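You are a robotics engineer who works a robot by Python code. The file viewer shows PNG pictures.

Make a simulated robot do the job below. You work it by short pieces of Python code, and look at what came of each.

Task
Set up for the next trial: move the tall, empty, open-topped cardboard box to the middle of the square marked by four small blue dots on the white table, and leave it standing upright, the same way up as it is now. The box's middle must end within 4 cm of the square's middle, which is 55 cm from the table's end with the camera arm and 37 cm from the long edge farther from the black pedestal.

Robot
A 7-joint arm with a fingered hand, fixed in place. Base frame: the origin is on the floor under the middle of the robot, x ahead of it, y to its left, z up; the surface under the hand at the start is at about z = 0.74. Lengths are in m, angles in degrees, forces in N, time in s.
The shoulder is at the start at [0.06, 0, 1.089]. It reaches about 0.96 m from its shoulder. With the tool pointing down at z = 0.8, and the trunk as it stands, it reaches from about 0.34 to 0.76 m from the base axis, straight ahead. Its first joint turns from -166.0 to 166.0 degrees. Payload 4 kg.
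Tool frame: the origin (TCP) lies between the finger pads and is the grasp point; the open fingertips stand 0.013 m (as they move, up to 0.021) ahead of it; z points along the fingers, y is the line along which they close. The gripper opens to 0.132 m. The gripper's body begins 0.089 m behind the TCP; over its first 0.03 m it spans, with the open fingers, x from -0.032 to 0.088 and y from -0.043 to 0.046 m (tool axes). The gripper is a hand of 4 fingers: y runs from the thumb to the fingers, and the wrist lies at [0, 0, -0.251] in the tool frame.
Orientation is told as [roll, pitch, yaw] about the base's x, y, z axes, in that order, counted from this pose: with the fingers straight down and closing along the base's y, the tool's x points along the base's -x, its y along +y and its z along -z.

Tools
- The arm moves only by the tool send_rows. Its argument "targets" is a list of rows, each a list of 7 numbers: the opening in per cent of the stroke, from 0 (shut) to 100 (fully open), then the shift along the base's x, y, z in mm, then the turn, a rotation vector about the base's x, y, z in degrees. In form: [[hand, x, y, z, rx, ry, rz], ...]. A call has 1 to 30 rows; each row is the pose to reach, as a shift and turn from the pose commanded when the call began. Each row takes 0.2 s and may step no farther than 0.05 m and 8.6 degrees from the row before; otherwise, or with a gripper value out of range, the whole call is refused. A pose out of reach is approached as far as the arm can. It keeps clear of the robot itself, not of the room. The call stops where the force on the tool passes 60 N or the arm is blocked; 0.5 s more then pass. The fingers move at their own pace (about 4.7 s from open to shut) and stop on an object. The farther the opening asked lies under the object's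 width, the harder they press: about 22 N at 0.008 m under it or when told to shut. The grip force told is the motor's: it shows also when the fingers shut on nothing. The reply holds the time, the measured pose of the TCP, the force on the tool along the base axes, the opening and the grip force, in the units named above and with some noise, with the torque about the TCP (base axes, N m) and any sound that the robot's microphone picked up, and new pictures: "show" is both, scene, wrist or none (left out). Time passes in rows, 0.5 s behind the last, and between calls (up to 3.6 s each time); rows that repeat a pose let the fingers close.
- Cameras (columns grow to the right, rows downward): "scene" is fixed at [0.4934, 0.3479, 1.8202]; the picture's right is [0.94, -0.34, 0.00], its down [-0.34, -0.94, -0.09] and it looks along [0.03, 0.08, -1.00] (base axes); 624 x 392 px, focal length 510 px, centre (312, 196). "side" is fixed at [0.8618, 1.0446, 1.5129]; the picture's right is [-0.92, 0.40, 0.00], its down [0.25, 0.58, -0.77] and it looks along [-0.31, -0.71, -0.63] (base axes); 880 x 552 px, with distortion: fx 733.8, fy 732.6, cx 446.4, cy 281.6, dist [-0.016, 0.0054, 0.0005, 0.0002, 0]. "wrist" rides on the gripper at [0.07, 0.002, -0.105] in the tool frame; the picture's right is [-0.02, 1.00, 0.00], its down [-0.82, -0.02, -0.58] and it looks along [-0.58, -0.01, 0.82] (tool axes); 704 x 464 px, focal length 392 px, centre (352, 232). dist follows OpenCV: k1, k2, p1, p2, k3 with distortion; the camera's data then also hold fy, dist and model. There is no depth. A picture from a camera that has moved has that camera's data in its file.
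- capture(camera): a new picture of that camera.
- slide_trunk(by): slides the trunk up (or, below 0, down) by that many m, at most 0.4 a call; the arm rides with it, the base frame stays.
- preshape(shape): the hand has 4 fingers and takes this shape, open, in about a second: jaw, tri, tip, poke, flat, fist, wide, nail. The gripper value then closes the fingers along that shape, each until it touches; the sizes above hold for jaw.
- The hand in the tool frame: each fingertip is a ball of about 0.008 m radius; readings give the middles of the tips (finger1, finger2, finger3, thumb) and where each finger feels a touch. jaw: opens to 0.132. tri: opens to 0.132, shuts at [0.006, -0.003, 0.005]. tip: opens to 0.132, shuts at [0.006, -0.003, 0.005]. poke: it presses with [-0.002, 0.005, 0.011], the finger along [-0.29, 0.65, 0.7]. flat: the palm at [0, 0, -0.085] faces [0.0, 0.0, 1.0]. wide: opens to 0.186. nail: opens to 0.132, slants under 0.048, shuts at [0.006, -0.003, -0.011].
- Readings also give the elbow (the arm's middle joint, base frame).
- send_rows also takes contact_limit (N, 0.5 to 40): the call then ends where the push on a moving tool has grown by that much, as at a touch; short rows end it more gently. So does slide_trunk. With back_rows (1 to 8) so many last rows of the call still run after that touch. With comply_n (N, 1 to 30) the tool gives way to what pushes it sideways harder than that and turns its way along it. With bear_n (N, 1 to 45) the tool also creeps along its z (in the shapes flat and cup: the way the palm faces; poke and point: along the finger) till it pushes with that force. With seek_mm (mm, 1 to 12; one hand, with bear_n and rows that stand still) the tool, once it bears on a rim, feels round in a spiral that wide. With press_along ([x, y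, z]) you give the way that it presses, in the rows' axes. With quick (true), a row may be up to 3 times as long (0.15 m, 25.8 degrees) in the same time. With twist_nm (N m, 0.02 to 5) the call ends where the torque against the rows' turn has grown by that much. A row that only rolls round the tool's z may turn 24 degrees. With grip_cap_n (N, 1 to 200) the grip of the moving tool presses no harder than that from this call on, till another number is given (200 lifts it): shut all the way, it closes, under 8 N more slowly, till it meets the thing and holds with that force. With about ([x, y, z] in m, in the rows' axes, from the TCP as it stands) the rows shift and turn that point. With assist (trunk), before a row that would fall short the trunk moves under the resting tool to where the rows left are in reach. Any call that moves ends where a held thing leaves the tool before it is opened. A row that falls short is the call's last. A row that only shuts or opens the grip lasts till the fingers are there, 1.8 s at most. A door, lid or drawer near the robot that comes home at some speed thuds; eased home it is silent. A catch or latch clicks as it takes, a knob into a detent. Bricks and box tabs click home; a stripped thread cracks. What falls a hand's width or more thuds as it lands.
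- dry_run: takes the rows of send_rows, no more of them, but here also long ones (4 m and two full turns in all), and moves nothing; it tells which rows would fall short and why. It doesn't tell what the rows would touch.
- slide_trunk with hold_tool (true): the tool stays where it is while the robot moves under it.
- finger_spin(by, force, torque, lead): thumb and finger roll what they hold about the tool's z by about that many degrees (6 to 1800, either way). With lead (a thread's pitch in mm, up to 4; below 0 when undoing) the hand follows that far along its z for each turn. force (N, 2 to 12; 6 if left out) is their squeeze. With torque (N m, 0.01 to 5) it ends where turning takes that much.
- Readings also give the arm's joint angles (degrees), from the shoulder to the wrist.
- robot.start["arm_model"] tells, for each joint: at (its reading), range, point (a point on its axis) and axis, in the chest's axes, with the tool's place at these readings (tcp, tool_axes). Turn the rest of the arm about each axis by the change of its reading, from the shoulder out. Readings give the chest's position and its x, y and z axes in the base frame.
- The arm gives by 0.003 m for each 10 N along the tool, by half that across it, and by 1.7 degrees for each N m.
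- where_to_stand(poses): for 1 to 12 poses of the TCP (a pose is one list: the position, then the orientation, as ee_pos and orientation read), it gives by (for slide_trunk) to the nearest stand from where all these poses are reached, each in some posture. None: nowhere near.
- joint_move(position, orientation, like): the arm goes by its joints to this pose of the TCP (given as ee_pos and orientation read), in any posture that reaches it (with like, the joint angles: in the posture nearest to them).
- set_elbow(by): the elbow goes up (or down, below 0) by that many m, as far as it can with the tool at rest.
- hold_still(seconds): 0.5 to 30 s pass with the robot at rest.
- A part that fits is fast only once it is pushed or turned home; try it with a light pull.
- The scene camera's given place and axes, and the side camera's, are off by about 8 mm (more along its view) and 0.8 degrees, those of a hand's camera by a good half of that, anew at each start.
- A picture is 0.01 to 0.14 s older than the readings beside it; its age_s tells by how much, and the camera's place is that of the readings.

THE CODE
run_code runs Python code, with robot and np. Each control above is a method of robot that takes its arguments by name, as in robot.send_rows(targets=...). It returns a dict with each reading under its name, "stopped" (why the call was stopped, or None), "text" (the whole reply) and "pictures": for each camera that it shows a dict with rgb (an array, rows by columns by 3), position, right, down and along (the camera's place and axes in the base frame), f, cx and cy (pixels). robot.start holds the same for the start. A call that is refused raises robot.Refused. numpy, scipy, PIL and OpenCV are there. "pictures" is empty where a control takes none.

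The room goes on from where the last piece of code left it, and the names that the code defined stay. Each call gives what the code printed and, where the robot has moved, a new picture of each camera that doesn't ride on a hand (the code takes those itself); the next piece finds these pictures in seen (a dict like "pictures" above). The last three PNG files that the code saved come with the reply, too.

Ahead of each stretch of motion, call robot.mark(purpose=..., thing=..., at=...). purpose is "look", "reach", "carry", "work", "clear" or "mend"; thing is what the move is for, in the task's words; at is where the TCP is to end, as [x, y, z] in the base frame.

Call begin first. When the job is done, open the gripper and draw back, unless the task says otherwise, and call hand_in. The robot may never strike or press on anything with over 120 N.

Request:
begin()

```text
The code runs in /workdir/runs/start0.
t: 0.0
ee_pos: [0.4709, 0.2938, 1.0075]
orientation: [0.0, 0.0, 0.0]
force: [-0.1, 0.5, 0.0]
torque: [-0.04, 0.02, 0.0]
gripper_width: 0.1317
gripper_force: 0.1
shape: jaw
fingertips: [[0.0177, 0.0742, 0.0053], [-0.0182, 0.0739, 0.0044], [-0.0179, -0.0731, 0.0054], [0.0181, -0.0736, 0.0043]]
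joint angles: [-29.9, 27.7, 7.6, 93.9, -4.1, 58.7, -51.2]
elbow: [0.2338, 0.105, 1.3976]
trunk travel left (down, up): [-0.534, 0.056]
chest position: [-0.0005, 0.0005, 1.0896]
chest axes: [[1.0, 0.0004, -0.0002], [-0.0004, 1.0, -0.0001], [0.0002, 0.0001, 1.0]]
at 0 s; pictures: scene, side
```

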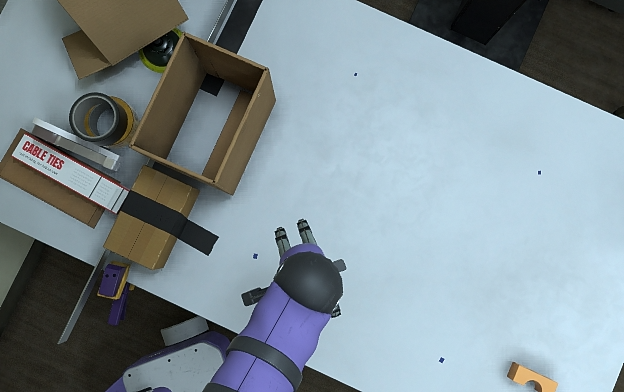

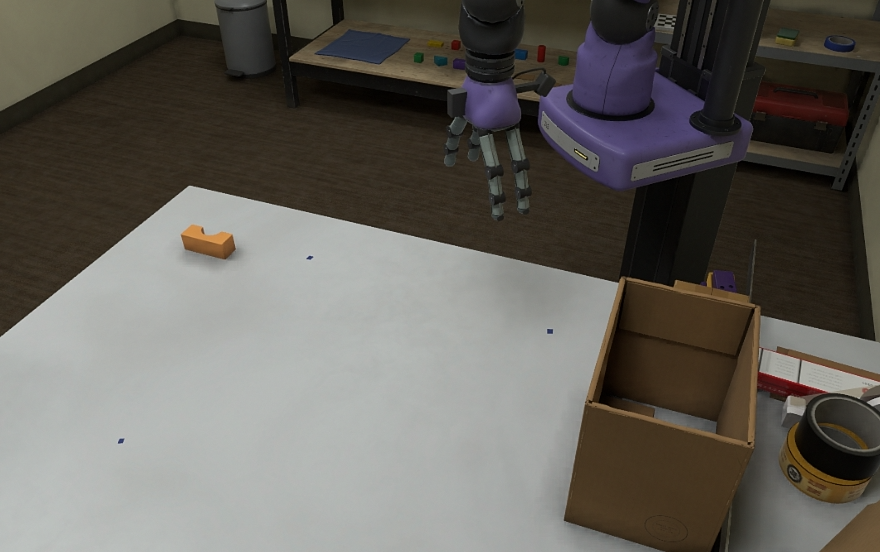

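```python
from PIL import Image
import json
S=robot.start
print(S.keys())
for k,v in S['pictures'].items():
    print(k,{a:(b if a!='rgb' else b.shape) for a,b in v.items()})
print(S['arm_model'])
P=S['pictures']
def up(img,box,s,name):
    im=Image.fromarray(img).crop(box); im=im.resize((im.width*s,im.height*s),Image.BICUBIC); im.save(name)
up(P['scene']['rgb'],(0,0,312,280),4,'a.png')
up(P['side']['rgb'],(520,220,880,552),3,'b.png')
w=robot.capture(camera='wrist')
print(w.keys())
Image.fromarray(w['pictures']['wrist']['rgb']).save('c.png')
```

```text
dict_keys(['stopped', 'text', 't', 'ee_pos', 'orientation', 'force', 'torque', 'gripper_width', 'gripper_force', 'shape', 'fingertips', 'joint angles', 'elbow', 'trunk travel left (down, up)', 'chest position', 'chest axes', 'pictures', 'arm_model'])
scene {'position': array([0.4934, 0.3479, 1.8202]), 'right': array([ 0.9386, -0.345 ,  0.    ]), 'down': array([-0.3437, -0.9352, -0.0855]), 'along': array([ 0.0295,  0.0802, -0.9963]), 'f': 510.1, 'cx': 312.0, 'cy': 196.0, 'age_s': 0.034, 'rgb': (392, 624, 3)}
wrist {'position': array([0.4016, 0.297 , 1.1137]), 'right': array([ 2.590e-02,  9.997e-01, -8.000e-04]), 'down': array([ 0.8168, -0.0207,  0.5766]), 'along': array([ 0.5763, -0.0156, -0.8171]), 'f': 391.5, 'cx': 352.0, 'cy': 232.0, 'age_s': 0.033, 'rgb': (464, 704, 3)}
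side {'position': array([0.8618, 1.0446, 1.5129]), 'right': array([-0.9158,  0.4016,  0.    ]), 'down': array([ 0.2539,  0.579 , -0.7747]), 'along': array([-0.3111, -0.7095, -0.6323]), 'f': 733.8, 'cx': 446.4, 'cy': 281.6, 'fy': 732.6, 'dist': array([-0.016 ,  0.0054,  0.0005,  0.0002,  0.    ]), 'model': 'radial', 'age_s': 0.039, 'rgb': (552, 880, 3)}
{'at': [-29.93, 27.65, 7.6, 93.87, -4.11, 58.75, -51.22], 'range': [[-164.0, 164.0], [-84.0, 118.0], [-147.0, 147.0], [2.0, 147.0], [-164.0, 164.0], [-115.0, 115.0], [-172.0, 172.0]], 'point': [[0.0598, -0.0001, -0.1654], [0.0598, -0.0001, 0.0002], [0.1044, 0.0256, 0.0984], [0.2345, 0.1062, 0.3104], [0.3217, 0.1729, 0.2876], [0.4714, 0.2933, 0.171], [0.4715, 0.2933, 0.101]], 'axis': [[0.0002, 0.0001, -1.0], [-0.499, 0.8666, 0.0], [0.4021, 0.2315, 0.8859], [-0.5961, 0.8005, 0.0613], [0.6663, 0.5359, -0.5186], [-0.6267, 0.7792, 0.0], [0.0002, 0.0002, -1.0]], 'slides': [False, False, False, False, False, False, False], 'tcp': [0.4715, 0.2934, -0.0803], 'tool_axes': [[-1.0, -0.0004, -0.0002], [-0.0004, 1.0, 0.0002], [0.0002, 0.0002, -1.0]]}
dict_keys(['stopped', 'text', 'taken', 'pictures'])
at 0 s; pictures: a.png, b.png, c.png
```

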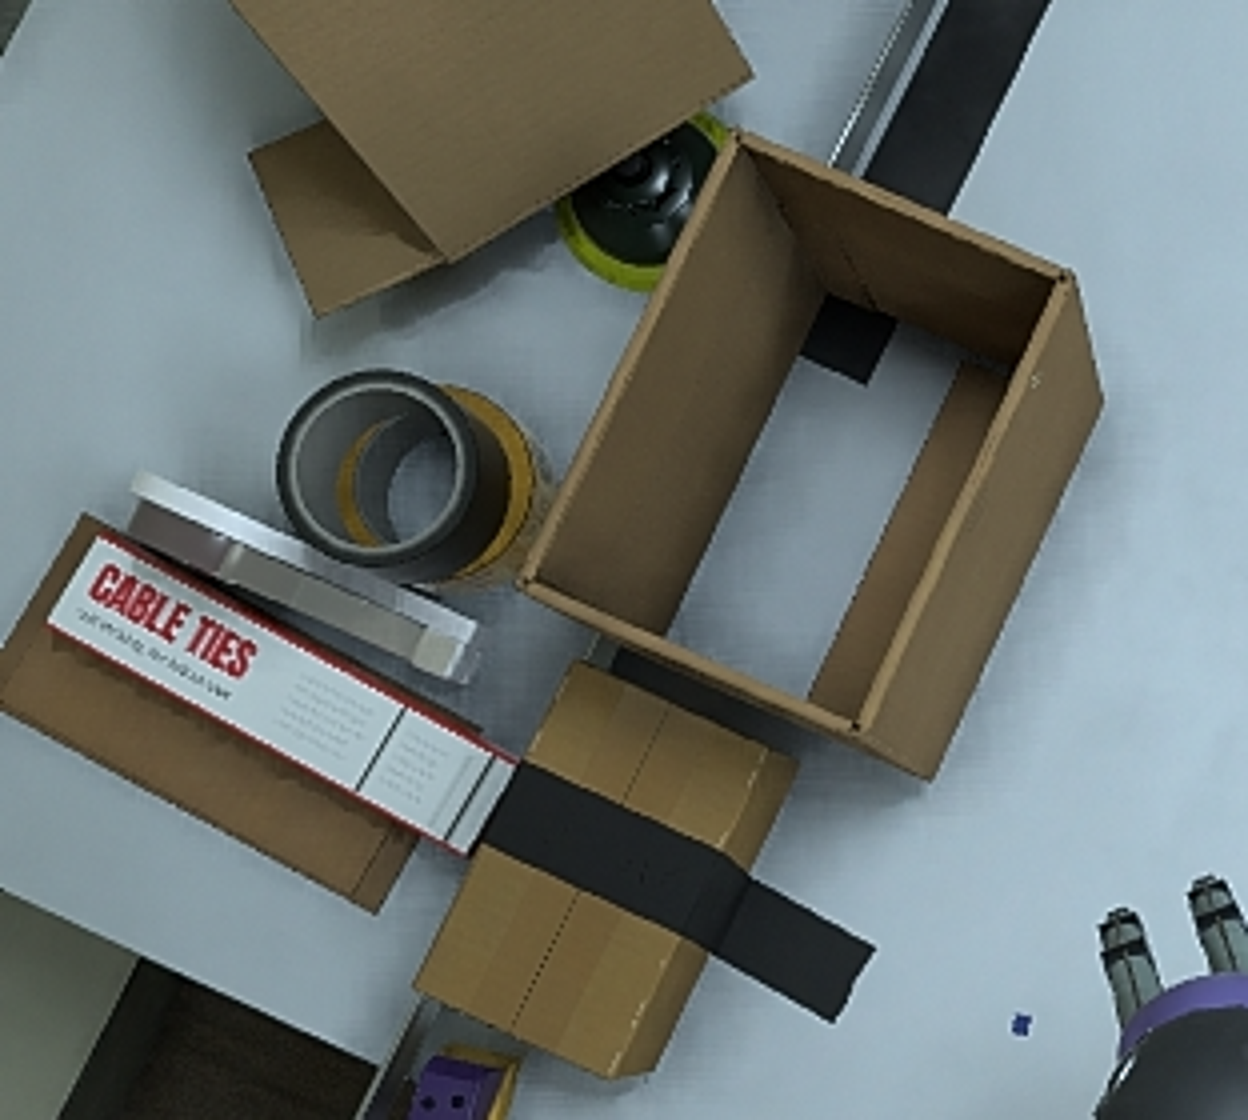

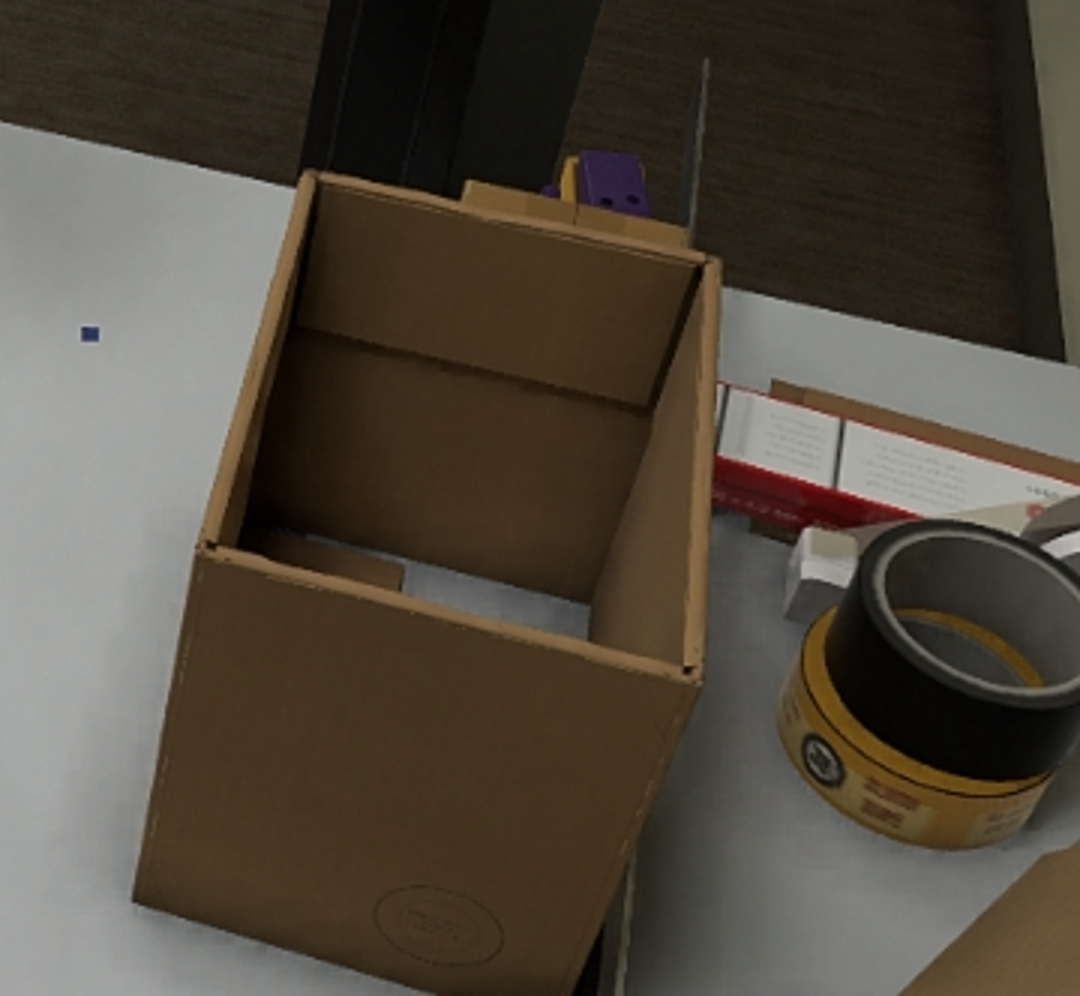

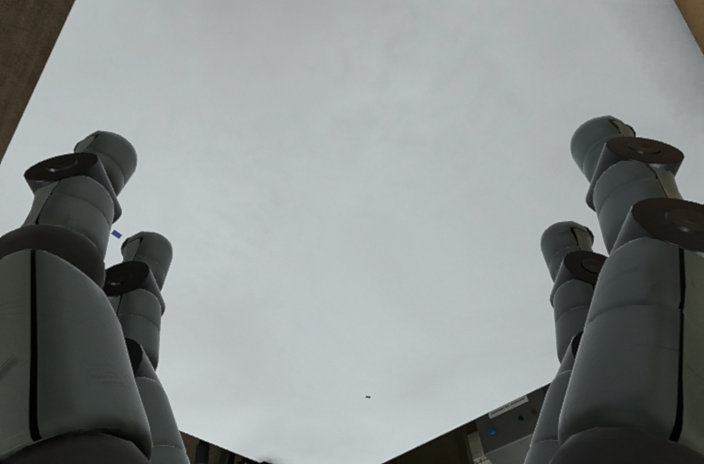

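```python
import cv2
np.set_printoptions(precision=4,suppress=True)
def ray(c,u,v):
    if 'dist' in c:
        K=np.array([[c['f'],0,c['cx']],[0,c['fy'],c['cy']],[0,0,1]])
        x,y=cv2.undistortPoints(np.array([[[u,v]]],float),K,np.array(c['dist']))[0,0]
    else: x,y=(u-c['cx'])/c['f'],(v-c['cy'])/c['f']
    d=x*np.array(c['right'])+y*np.array(c['down'])+np.array(c['along'])
    return np.array(c['position']),d/np.linalg.norm(d)
def onz(c,u,v,z):
    o,d=ray(c,u,v); return o+d*(z-o[2])/d[2]
def tri(*rs):
    A=np.zeros((3,3));b=np.zeros(3)
    for o,d in rs:
        M=np.eye(3)-np.outer(d,d);A+=M;b+=M@o
    p=np.linalg.solve(A,b)
    return p,[round(float(np.linalg.norm(np.cross(p-o,d))),4) for o,d in rs]
def proj(c,p):
    q=np.array(p)-c['position']; x,y,z=q@c['right'],q@c['down'],q@c['along']
    x/=z;y/=z
    if 'dist' in c:
        k1,k2,p1,p2,k3=c['dist'];r=x*x+y*y;g=1+k1*r+k2*r*r
        x,y=x*g+2*p1*x*y+p2*(r+2*x*x),y*g+p1*(r+2*y*y)+2*p2*x*y
    return np.array([c['cx']+c['f']*x,c['cy']+c.get('fy',c['f'])*y])
sc,sd,wr=P['scene'],P['side'],P['wrist']
def blue(img):
    i=img.astype(int); m=((i[...,2]-i[...,0]>35)&(i[...,2]-i[...,1]>25)&(i[...,0]<90)).astype(np.uint8)
    n,l,st,ce=cv2.connectedComponentsWithStats(m)
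    return [(ce[k].round(1),st[k,4]) for k in range(1,n) if 3<st[k,4]<80]
for c in (sc,sd,wr): print(blue(c['rgb']))
pts={'A':((184.3,33),(753.3,448.3)),'B':((267.8,68),(586,404)),'C':((214.5,183.8),(621.7,277.3)),'D':((130,146.3),(760,306.7)),'Bb':((275.8,100.5),(565,520)),
'd1':((255,256),(550,331)),'d2':((442,360),(310,258)),'d3':((539.5,172.5),(121,441))}
for k,(a,b) in pts.items():
    print(k,tri(ray(sc,*a),ray(sd,*b)),onz(sc,*a,.74),onz(sd,*b,.74))
print(onz(sc,355.5,74,.74), onz(sc,233,195.3,.74))
print(onz(wr,116.5,234,.74),onz(wr,368,397,.74))
up(P['scene']['rgb'],(0,0,624,392),2,'a.png')
up(P['side']['rgb'],(400,0,800,260),3,'b.png')
```

```text
[(array([355.1,  74.1]), np.int32(8)), (array([539., 172.]), np.int32(9)), (array([319. , 248.4]), np.int32(9)), (array([308., 251.]), np.int32(5)), (array([254.9, 255.8]), np.int32(20)), (array([277.8, 318.8]), np.int32(66)), (array([307. , 307.7]), np.int32(7)), (array([314.6, 310.9]), np.int32(7)), (array([326. , 322.5]), np.int32(6)), (array([269. , 344.8]), np.int32(5)), (array([284.5, 355.1]), np.int32(24)), (array([312.6, 352. ]), np.int32(5)), (array([246. , 374.7]), np.int32(51)), (array([307.4, 359. ]), np.int32(7)), (array([441.2, 359.7]), np.int32(19)), (array([273.5, 367. ]), np.int32(27)), (array([288.5, 380.5]), np.int32(4)), (array([163.7, 389.9]), np.int32(42))]
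[(array([830.7,  44.8]), np.int32(43)), (array([582.1,  51.9]), np.int32(8)), (array([475.8, 109. ]), np.int32(5)), (array([571.4, 114.6]), np.int32(5)), (array([577.7, 119.4]), np.int32(24)), (array([622.9, 145.2]), np.int32(9)), (array([309.3, 257.1]), np.int32(9)), (array([549.6, 330.9]), np.int32(11)), (array([120.5, 440.5]), np.int32(14))]
[(array([116. , 233.9]), np.int32(33)), (array([491.7, 431. ]), np.int32(28))]
A (array([0.4121, 0.762 , 0.9496]), [0.0058, 0.0058]) [0.3868 0.8667 0.74  ] [0.2529 0.6539 0.74  ]
B (array([0.5294, 0.6518, 0.9513]), [0.0062, 0.0062]) [0.5315 0.7299 0.74  ] [0.4123 0.5005 0.74  ]
C (array([0.3756, 0.4916, 0.9478]), [0.0076, 0.0076]) [0.3395 0.531  0.74  ] [0.2073 0.285  0.74  ]
D (array([0.2593, 0.6032, 0.9489]), [0.0067, 0.0067]) [0.1961 0.6698 0.74  ] [0.0468 0.4374 0.74  ]
Bb (array([0.5288, 0.6515, 0.7445]), [0.0065, 0.0065]) [0.5234 0.6562 0.74  ] [0.5328 0.6464 0.74  ]
d1 (array([0.3758, 0.3535, 0.7387]), [0.0078, 0.0078]) [0.3691 0.3573 0.74  ] [0.3839 0.3516 0.74  ]
d2 (array([0.6663, 0.0184, 0.7339]), [0.0053, 0.0053]) [0.6603 0.0225 0.74  ] [0.6723 0.0228 0.74  ]
d3 (array([1.0036, 0.3133, 0.7402]), [0.005, 0.005]) [0.9984 0.3146 0.74  ] [1.0083 0.3098 0.74  ]
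[0.7056 0.6517 0.74  ] [0.3683 0.4942 0.74  ]
[0.661  0.0136 0.74  ] [1.0015 0.3078 0.74  ]
at 0 s; pictures: a.png, b.png
```

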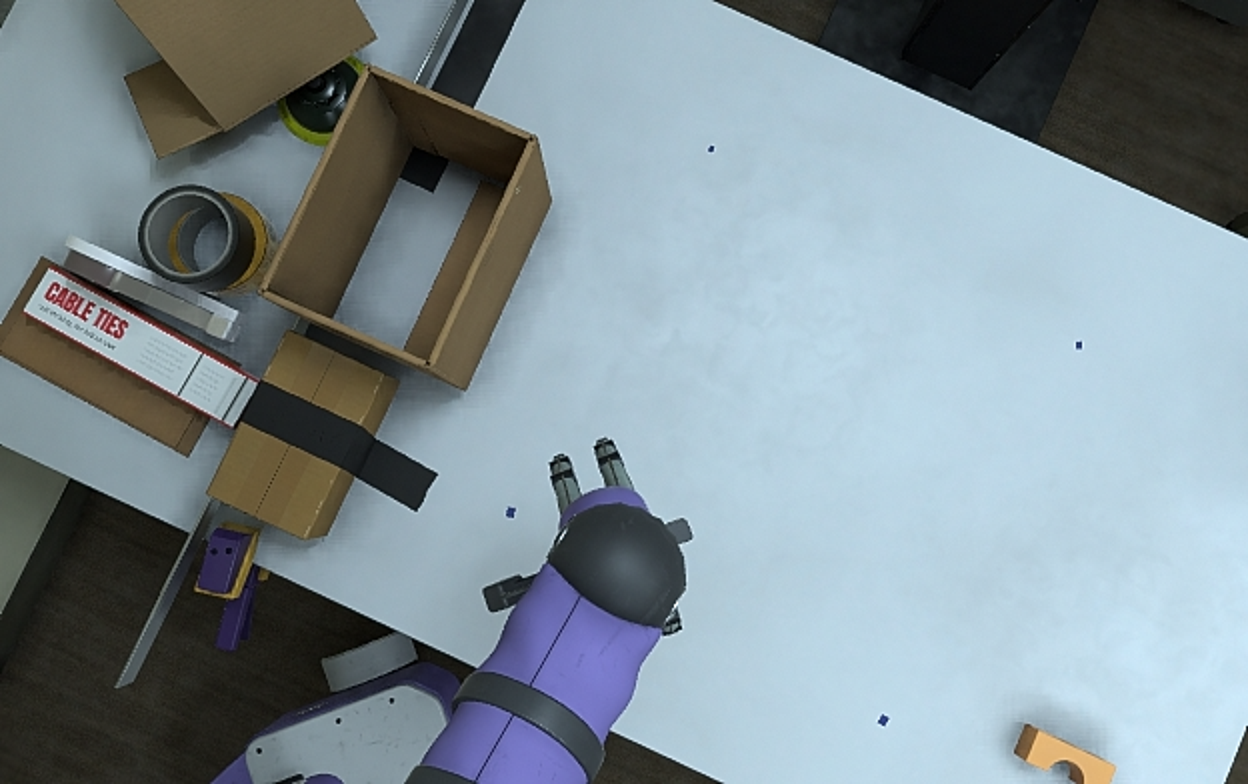

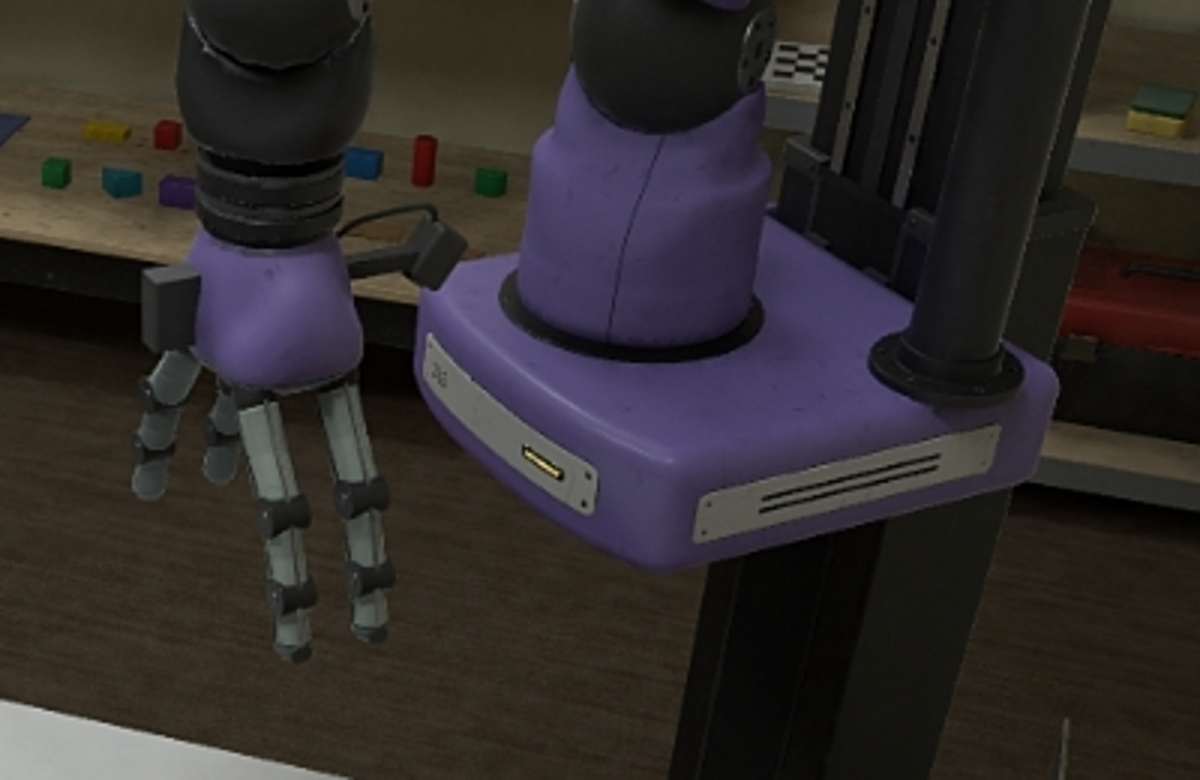

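```python
D=np.array([onz(sc,*p,.74) for p in [(355.6,74.6),(539.5,172.5),(441.7,360.2),(255.4,256.3)]]);m=D.mean(0);print('scene mid',m)
def dl(p,a,b):
    t=(b-a)/np.linalg.norm(b-a);return np.linalg.norm(np.cross(p-a,t)),np.degrees(np.arctan2(t[1],t[0]))
print('near edge',dl(m,onz(sc,0,222.5,.74),onz(sc,362,392,.74)),'far',dl(m,onz(sc,357,0,.74),onz(sc,624,119,.74)))
m2=(onz(sd,309.8,257.6,.74)+onz(sd,550,331.4,.74)+onz(sd,121,441,.74)*1); m2=(onz(sd,550,331.4,.74)+onz(sd,121,441,.74))/2
print('side mid',m2,'end',dl(m2,onz(sd,190,186,.74),onz(sd,0,336,.74)),'near',dl(m2,onz(sd,190,186,.74),onz(sd,618,282,.74)))
# finger shape from side view
for u,v in [(255,395),(285,515),(290,597),(293,645)]:
    o,d=ray(sd,u/3+400,v/3); print(o+d*(0.495-o[0])/d[0])
from scipy.spatial.transform import Rotation as R
yaw=46.4
L=np.array([np.cos(np.radians(yaw)),np.sin(np.radians(yaw)),0])
p0=np.array(S['ee_pos'])
for tilt,off in [(0,0),(0,.02),(0,.03),(5,.015),(8,.01)]:
    Rg=R.from_euler('xyz',[0,-tilt,yaw],degrees=True); rv=Rg.as_rotvec(degrees=True)
    g=np.array([.394,.627,.93])-off*L; t=np.array([.688,.333,.93])-off*L
    rows=[[100,*((p-p0)*1000),*rv] for p in (g+[0,0,.08],g,g+[0,0,.05],t+[0,0,.05],t,t+[0,0,.08])]
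    print(tilt,off,robot.dry_run(targets=rows)['text'])
```

```text
scene mid [0.6833 0.3359 0.74  ]
near edge (np.float64(0.36628603528458886), np.float64(-44.727623640068444)) far (np.float64(0.39187881665347934), np.float64(-45.08271033651729))
side mid [0.6963 0.3311 0.74  ] end (np.float64(0.5458129314155484), np.float64(44.2907409727786)) near (np.float64(0.36078949874567073), np.float64(135.52071932090217))
[0.495  0.325  1.0906]
[0.495  0.3557 1.0512]
[0.495  0.3636 1.0163]
[0.495  0.3684 0.9953]
0 0 would fall short: row 1, 2, 3, 4, 5, 6 (row 1: the arm is stretched; short by 0.037 m and 5.0 degrees; no clear posture reaches the last pose from here; it does with the tool turned by [22.0, -21.0, 0.0] degrees about the base axes; with assist the robot looks for a place from which the rows are in reach)
fingertips at the last pose, as now bent (base frame): [[0.623, 0.371, 1.006], [0.648, 0.397, 1.006], [0.755, 0.295, 1.006], [0.73, 0.269, 1.006]]
0 0.02 would fall short: row 1, 4, 6 (row 1: the arm is stretched; short by 0.011 m and 1.0 degrees; the last pose is in reach with the trunk moved by 0.05 m; with assist the robot looks for a place from which the rows are in reach)
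fingertips at the last pose, as now bent (base frame): [[0.609, 0.356, 1.006], [0.634, 0.382, 1.006], [0.741, 0.28, 1.006], [0.716, 0.254, 1.006]]
0 0.03 every row is in reach
fingertips at the last pose, as now bent (base frame): [[0.602, 0.349, 1.006], [0.627, 0.375, 1.006], [0.734, 0.273, 1.006], [0.709, 0.247, 1.006]]
5 0.015 every row is in reach
fingertips at the last pose, as now bent (base frame): [[0.613, 0.36, 1.004], [0.638, 0.386, 1.007], [0.745, 0.284, 1.007], [0.72, 0.258, 1.004]]
8 0.01 every row is in reach
fingertips at the last pose, as now bent (base frame): [[0.616, 0.364, 1.003], [0.641, 0.39, 1.008], [0.748, 0.288, 1.008], [0.724, 0.262, 1.003]]
at 0 s; pictures: scene, side
```

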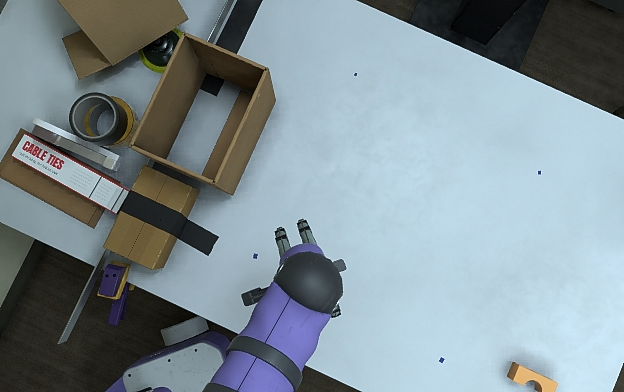

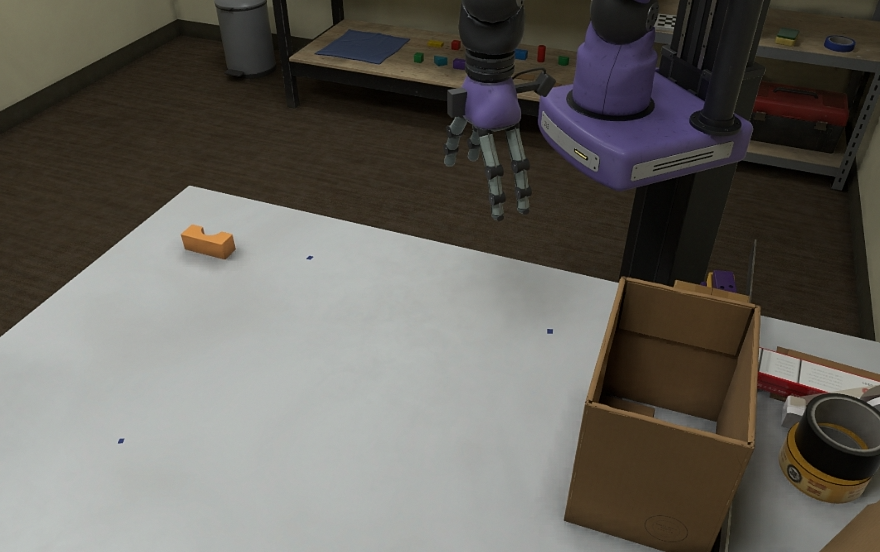

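```python
R0=np.diag([-1.,1,-1])
def totool(c,pos,ori):
    Rt=R.from_euler('xyz',ori,degrees=True).as_matrix()@R0
    d=dict(c); d['position']=Rt.T@(c['position']-np.array(pos))
    for k in('right','down','along'): d[k]=Rt.T@c[k]
    return d
wt=totool(wr,S['ee_pos'],S['orientation'])
print(wt['position'])
for t in S['fingertips']: print(t,proj(wt,t))
def onx(c,u,v,x):
    o,d=ray(c,u,v); return o+d*(x-o[0])/d[0]
for n,u,v,x in [('tip',603,147,.018),('k2',643,150,.028),('k1',690,222,.029),('tipL',107,160,.018),('k2L',62,168,.028),('tipfar',566,245,-.018),('k2far',590,266,-.008),('tipfarL',147,256,-.018),('k2farL',120,279,-.008)]:
    print(n,onx(wt,u,v,x))
up(np.clip(wr['rgb']*1.6,0,255).astype(np.uint8),(0,0,704,464),2,'a.png')
up(P['side']['rgb'],(430,90,560,230),8,'b.png')
up(P['scene']['rgb'],(120,20,290,205),7,'c.png')
```

```text
[ 0.0693  0.0032 -0.1062]
[0.0177, 0.0742, 0.0053] [588.7397 154.7905]
[-0.0182, 0.0739, 0.0044] [556.6795 249.4726]
[-0.0179, -0.0731, 0.0054] [149.0768 255.2097]
[0.0181, -0.0736, 0.0043] [108.1502 166.3013]
tip [0.018  0.0809 0.0102]
k2 [ 0.028   0.0744 -0.0149]
k1 [ 0.029   0.0623 -0.0481]
tipL [ 0.018  -0.0766  0.0093]
k2L [ 0.028  -0.0702 -0.0174]
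tipfar [-0.018   0.0781  0.0067]
k2far [-0.008   0.072  -0.0167]
tipfarL [-0.018  -0.0738  0.0051]
k2farL [-0.008  -0.0684 -0.0185]
at 0 s; pictures: a.png, b.png, c.png
```

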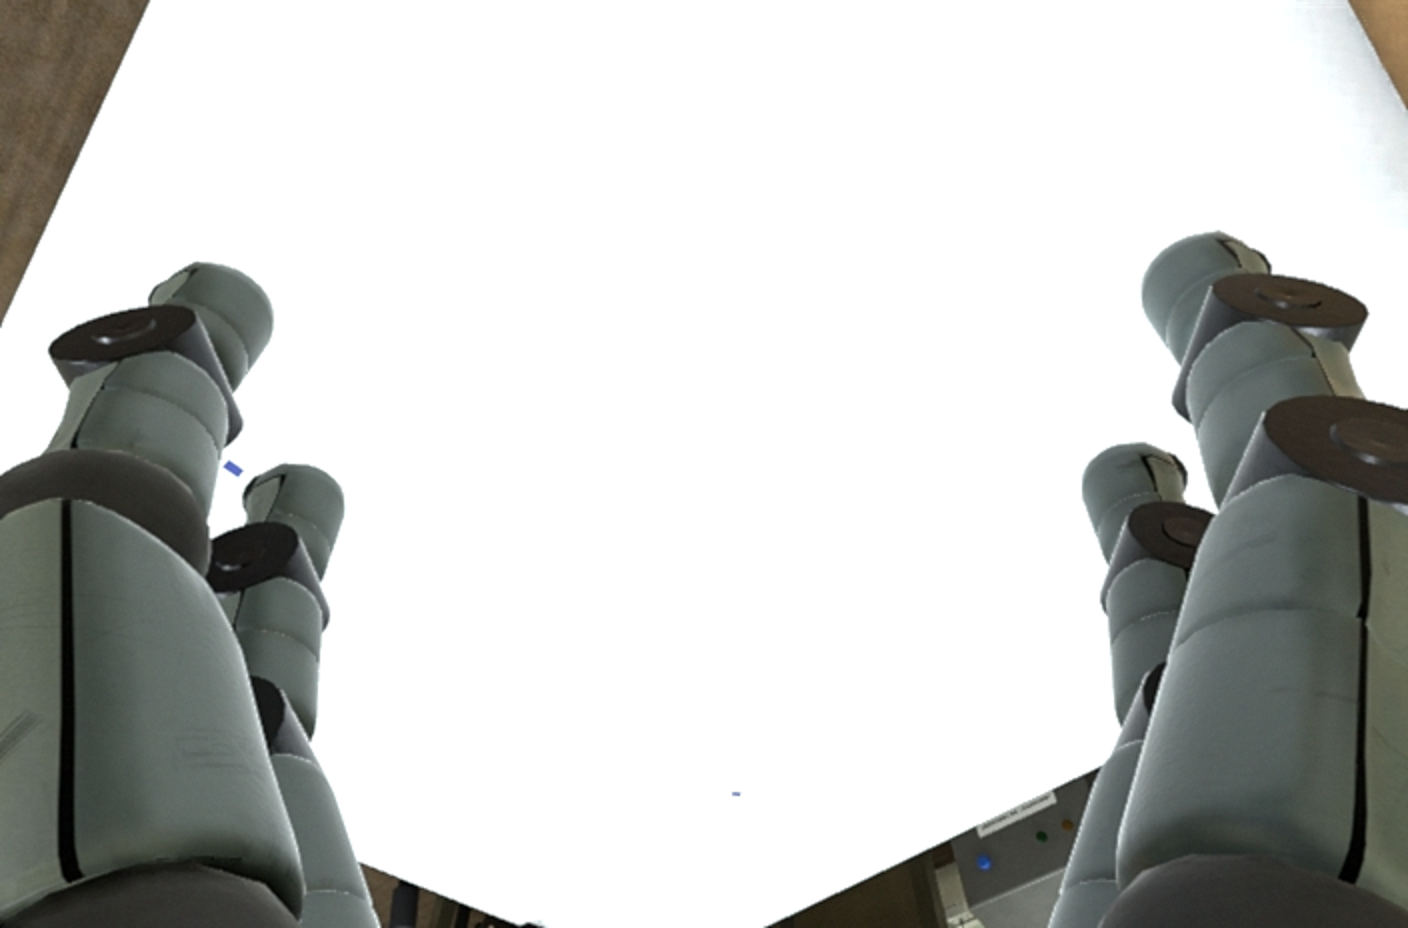

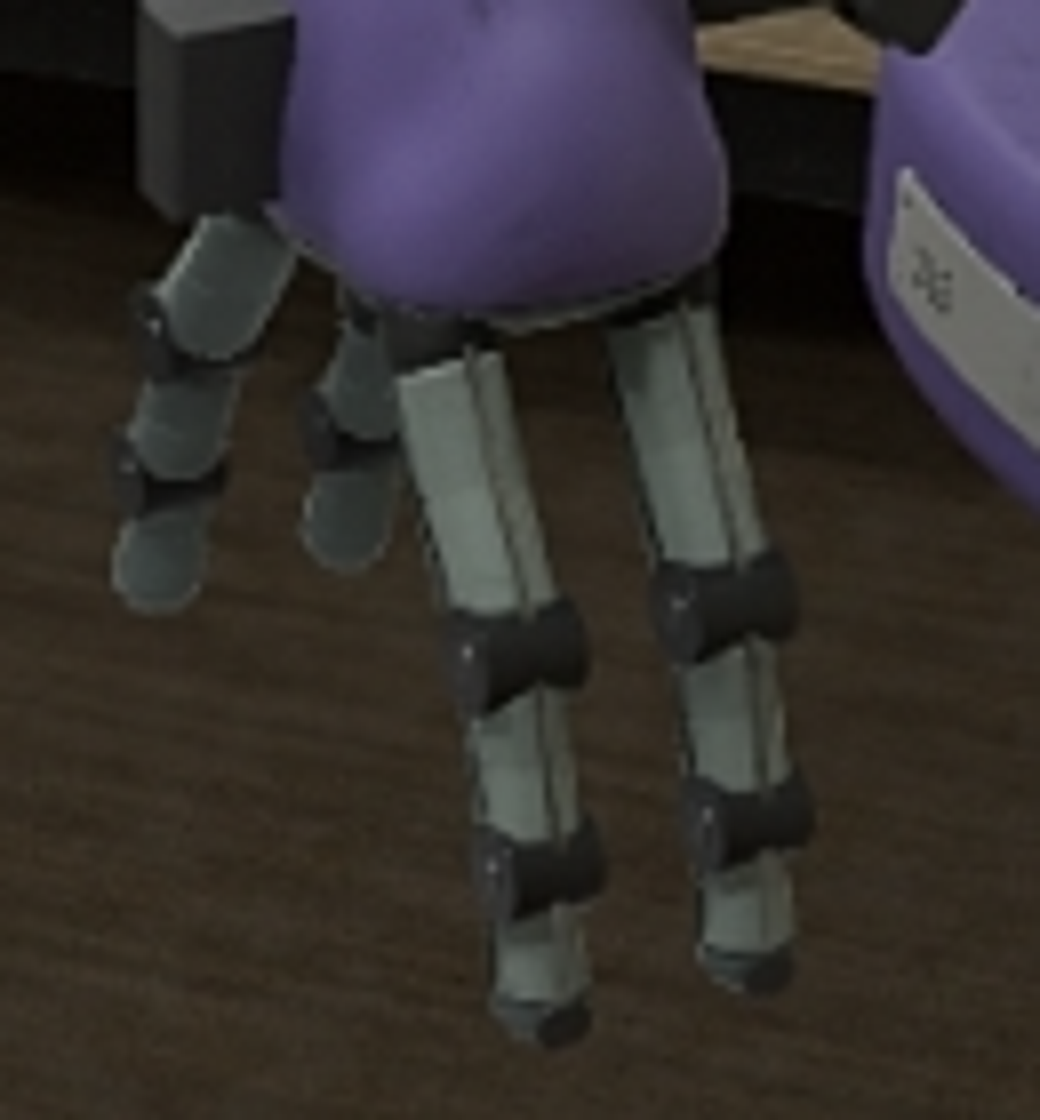

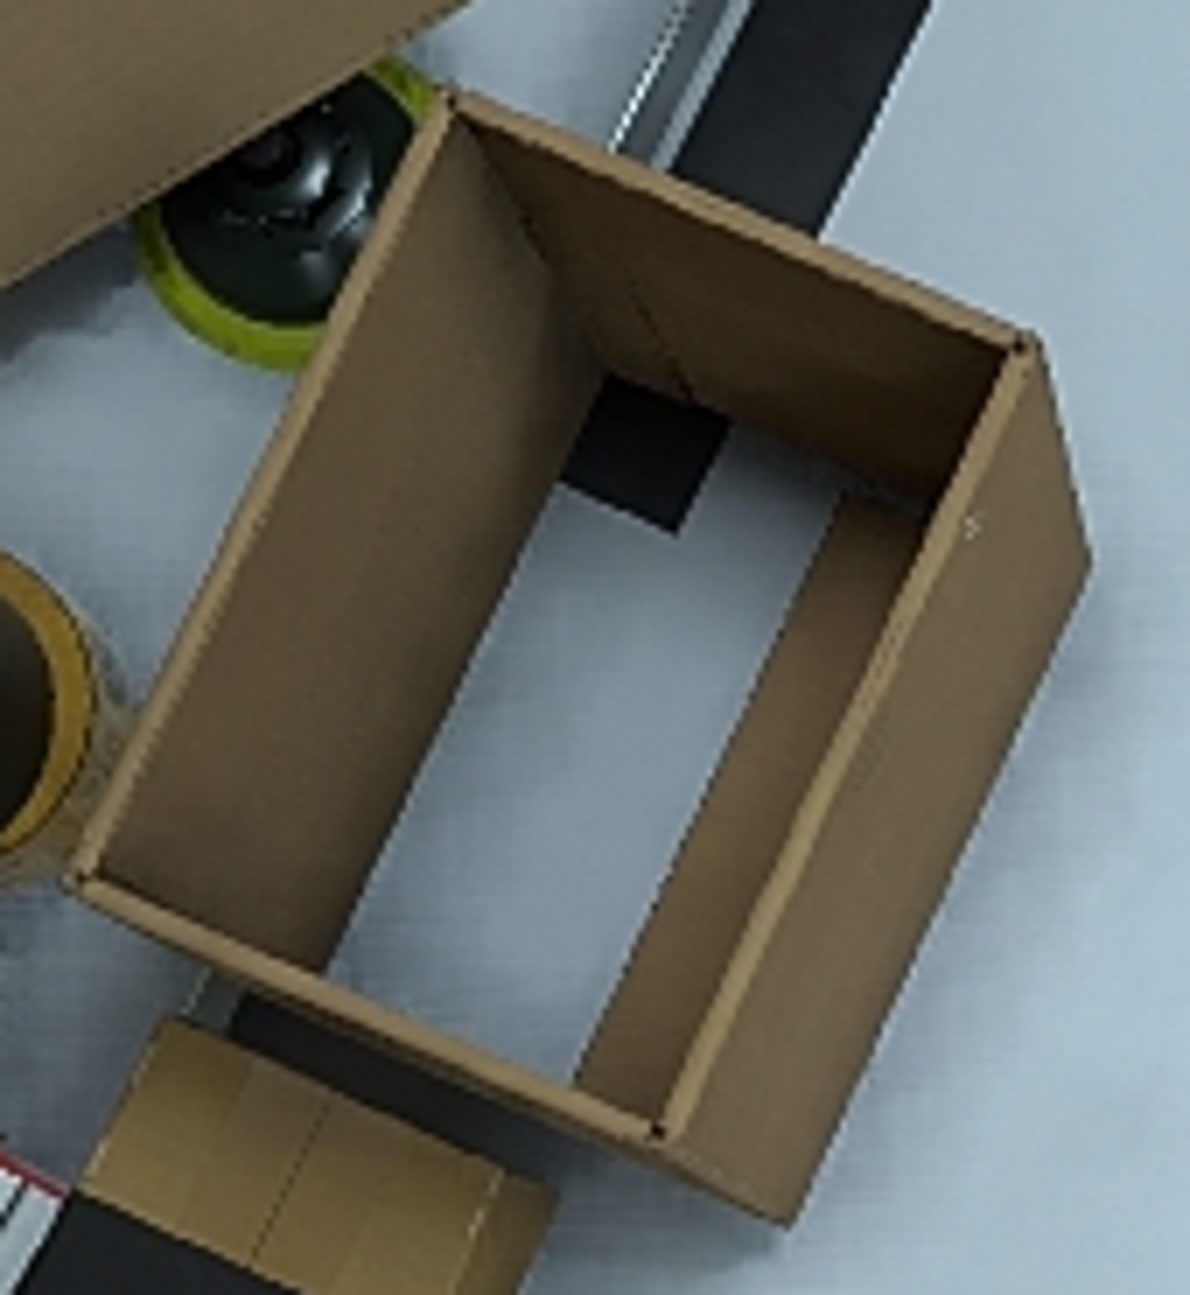

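```python
print('small box top',tri(ray(sc,120+175/7,20+1018/7),ray(sd,520+690/3,220+229/3)),tri(ray(sc,120+503/7,20+1167/7),ray(sd,520+468/3,220+181/3)))
cmd_p=np.array(S['ee_pos']);cmd_R=R.identity()
def ease(n): 
    s=np.arange(1,n+1)/n; return s*s*(3-2*s)
def line(p,Rn,n,h0,h1):
    rv=(Rn*cmd_R.inv()).as_rotvec(degrees=True)
    return [[float(h0+(h1-h0)*(i+1)/n),*map(float,(p-cmd_p)*1000*s),*map(float,rv*s)] for i,s in enumerate(ease(n))]
Rg=R.from_euler('xyz',[17,0,yaw-90],degrees=True)
pre=np.array([.3175,.5475,1.005])
rows=line(pre,Rg,14,100,42)
rv=Rg.as_rotvec(degrees=True)
chk=rows+[[42,*((np.array(p)-cmd_p)*1000),*rv] for p in ([.318,.548,.89],[.33,.535,.95],[.612,.254,.95],[.612,.254,.89],[.58,.22,1.04])]
d=robot.dry_run(targets=chk)['text'];print(d)
if d.startswith('every row'):
    robot.mark(purpose='reach',thing='tall open-topped cardboard box',at=[.319,.549,.893])
    r=robot.send_rows(targets=rows,show='wrist');print(r['text'])
    cmd_p=pre;cmd_R=Rg;r1=r
    w1=robot.capture(camera='wrist')['pictures']['wrist']
    up(w1['rgb'],(0,0,704,464),2,'a.png')
```

```text
small box top (array([0.2605, 0.5727, 0.9394]), [0.0052, 0.0052]) (array([0.3236, 0.51  , 0.9384]), [0.0066, 0.0066])
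every row is in reach
fingertips at the last pose, as now bent (base frame): [[0.618, 0.284, 1.057], [0.644, 0.26, 1.057], [0.546, 0.157, 1.014], [0.52, 0.182, 1.014]]
t: 3.3
ee_pos: [0.3188, 0.5478, 1.0043]
orientation: [16.7, 0.0, -43.5]
force: [0.1, -0.2, -0.5]
torque: [0.02, -0.01, -0.01]
gripper_width: 0.0516
gripper_force: 0.0
shape: jaw
fingertips: [[0.0177, 0.0313, 0.0037], [-0.0184, 0.0319, 0.0031], [-0.0179, -0.031, 0.0038], [0.0179, -0.0336, 0.0044]]
joint angles: [-68.5, 32.9, -2.0, 87.2, -6.9, 44.3, 24.9]
elbow: [0.1463, 0.213, 1.3773]
joints allow a turn about the tool's z of: [190.0, -230.0]
trunk travel left (down, up): [-0.534, 0.056]
chest position: [-0.0005, 0.0006, 1.0896]
chest axes: [[1.0, 0.0004, -0.0002], [-0.0004, 1.0, -0.0002], [0.0002, 0.0002, 1.0]]
at 3 s; pictures: scene, side, a.png
```

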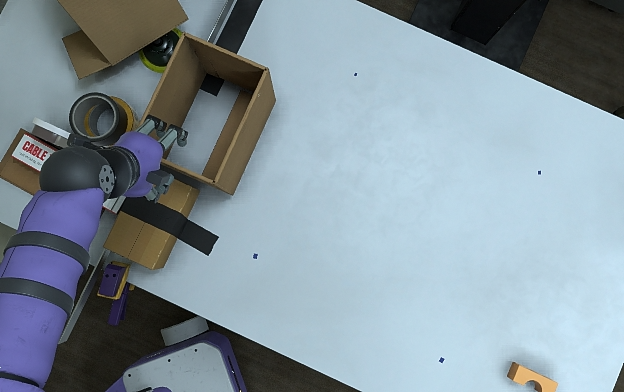

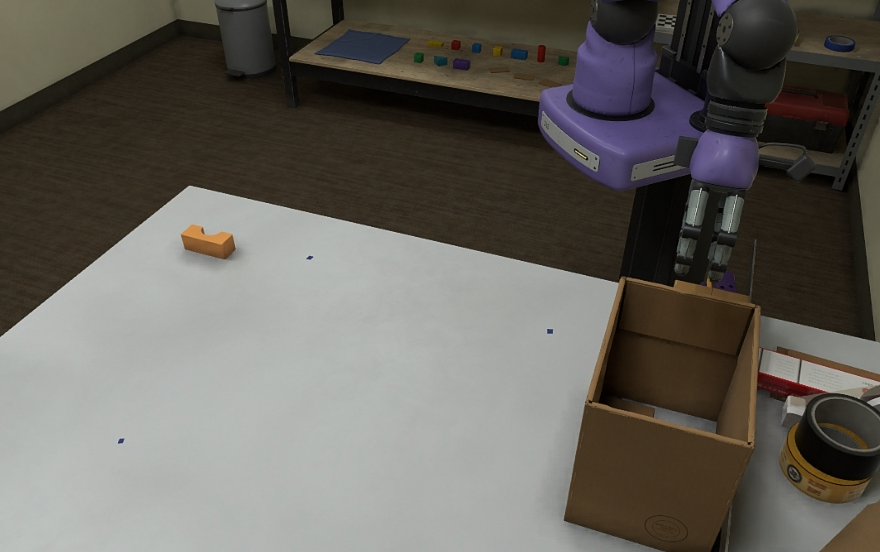

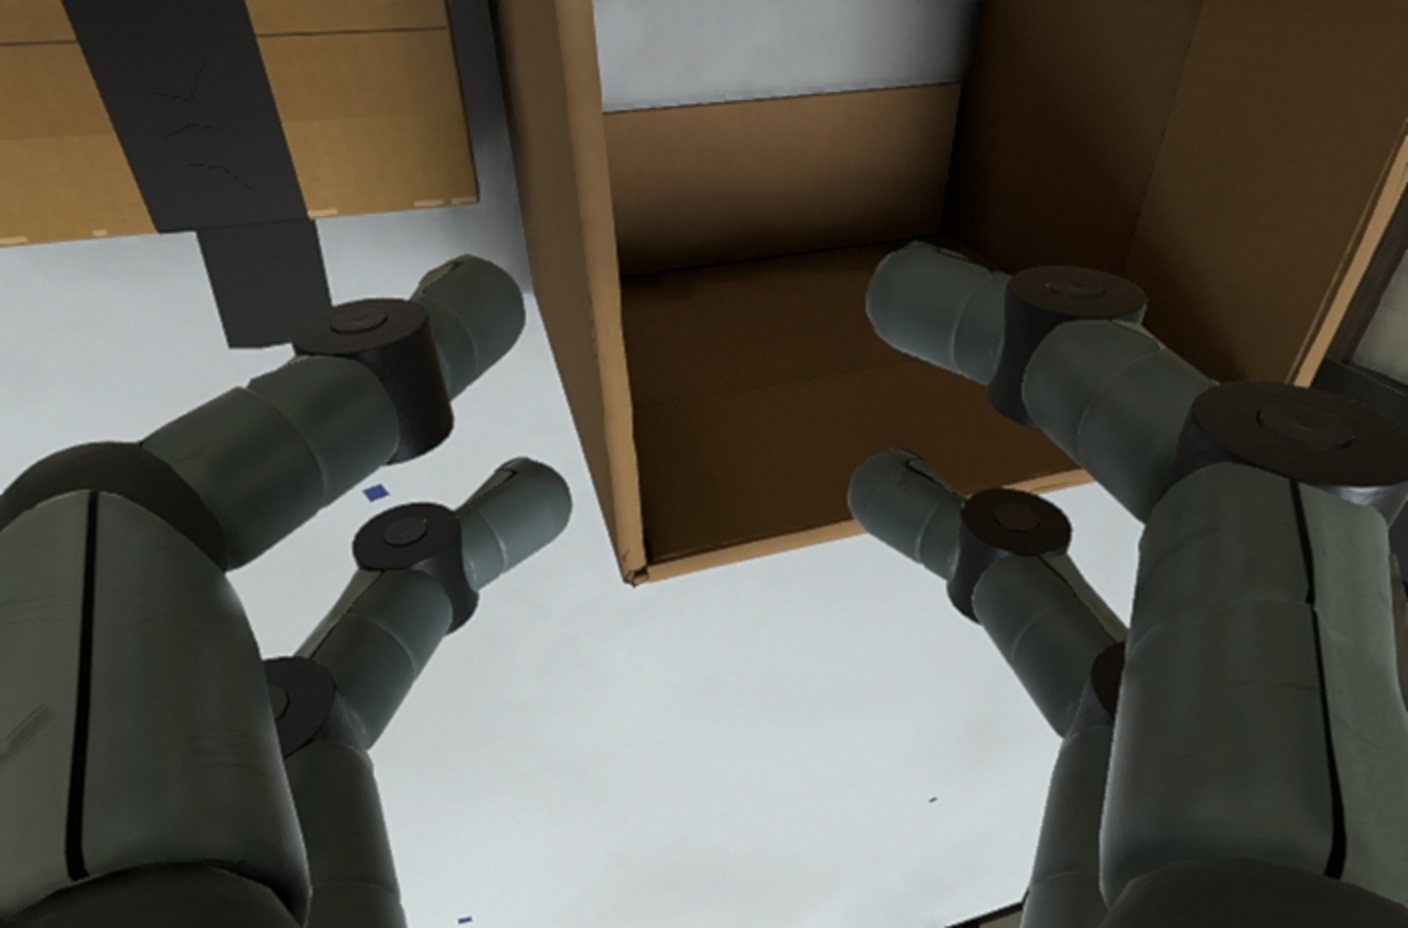

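```python
print('small box corner',tri(ray(sc,120+503/7,20+1167/7),ray(w1,478/2,202/2)))
print('C',tri(ray(sc,214.5,183.8),ray(sd,621.7,277.3),ray(w1,628/2,586/2)))
print('C sc+w',tri(ray(sc,214.5,183.8),ray(w1,628/2,586/2)),'sd+w',tri(ray(sd,621.7,277.3),ray(w1,628/2,586/2)))
for p in [(375,492),(464,919),(933,800)]: print('dot',onz(w1,p[0]/2,p[1]/2,.74))
print('Cb',onz(w1,533/2,292/2,.74))
W=np.array([L[1],-L[0],0]);tcp=np.array(r1['ee_pos'])
for n,p in [('out0',(553,0)),('in0',(592,0)),('out1',(590,300)),('in1',(622,300)),('out2',(622,560)),('in2',(645,560)),('long',(850,535)),('long2',(1090,482)),('far',(1310,385)),('far2',(1407,170))]:
    q=onz(w1,p[0]/2,p[1]/2,.949);print(n,q,round((q-tcp)@L,4),round((q-tcp)@W,4))
wt=totool(w1,r1['ee_pos'],r1['orientation'])
for t in r1['fingertips']: print(t,2*proj(wt,t))
for n,u,v,x in [('tip',918,298,.018),('k2',1076,290,.028),('k1',1303,430,.029),('tipL',472,310,.018),('k2L',360,324,.028),('tipfar',890,492,-.018),('k2far',1016,520,-.008),('tipfarL',530,502,-.018),('k2farL',407,535,-.008),('k1farL',268,703,-.007)]:
    print(n,onx(wt,u/2,v/2,x))
# check fixed cameras against the known fingertips
Rt=R.from_euler('xyz',r1['orientation'],degrees=True).as_matrix()@R0
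from PIL import ImageDraw
for nm,box,fn in [('scene',(120,100,220,200),'b.png'),('side',(655,200,755,300),'c.png')]:
    im=Image.fromarray(seen[nm]['rgb']).crop(box).resize((900,900),Image.BICUBIC);dr=ImageDraw.Draw(im)
    for t in r1['fingertips']:
        u,v=(proj(seen[nm],tcp+Rt@t)-box[:2])*9;dr.ellipse([u-5,v-5,u+5,v+5],outline='red',width=2)
    im.save(fn)
```

```text
small box corner (array([0.3072, 0.5244, 0.8281]), [0.0021, 0.0021])
C (array([0.3744, 0.4894, 0.9474]), [0.0082, 0.0075, 0.0035])
C sc+w (array([0.3687, 0.4925, 0.9557]), [0.0025, 0.0025]) sd+w (array([0.3781, 0.4829, 0.9417]), [0.0002, 0.0002])
dot [0.3726 0.3497 0.74  ]
dot [0.6648 0.0153 0.74  ]
dot [1.0072 0.3102 0.74  ]
Cb [0.3689 0.4879 0.74  ]
out0 [0.2699 0.5819 0.949 ] -0.009 -0.0589
in0 [0.2748 0.5866 0.949 ] -0.0023 -0.0586
out1 [0.3103 0.544  0.949 ] -0.0086 -0.0036
in1 [0.3157 0.5483 0.949 ] -0.0017 -0.0026
out2 [0.3647 0.493  0.949 ] -0.008 0.0711
in2 [0.3703 0.4963 0.949 ] -0.0018 0.0728
long [0.4182 0.5356 0.949 ] 0.0597 0.0804
long2 [0.4759 0.5958 0.949 ] 0.1431 0.0806
far [0.5144 0.6666 0.949 ] 0.221 0.0597
far2 [0.4634 0.7115 0.949 ] 0.2183 -0.0082
[0.0177, 0.0313, 0.0037] [904.2832 329.4551]
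[-0.0184, 0.0319, 0.0031] [883.7285 515.0947]
[-0.0179, -0.031, 0.0038] [534.4357 517.3239]
[0.0179, -0.0336, 0.0044] [483.6691 335.9839]
tip [0.018  0.0358 0.0146]
k2 [ 0.028   0.0509 -0.0068]
k1 [ 0.029   0.0581 -0.0433]
tipL [ 0.018  -0.0377  0.0141]
k2L [ 0.028  -0.0441 -0.0122]
tipfar [-0.018   0.0342  0.0093]
k2far [-0.008   0.0487 -0.0115]
tipfarL [-0.018  -0.0327  0.0085]
k2farL [-0.008  -0.0467 -0.0122]
k1farL [-0.007  -0.0535 -0.0448]
at 3 s; pictures: b.png, c.png
```

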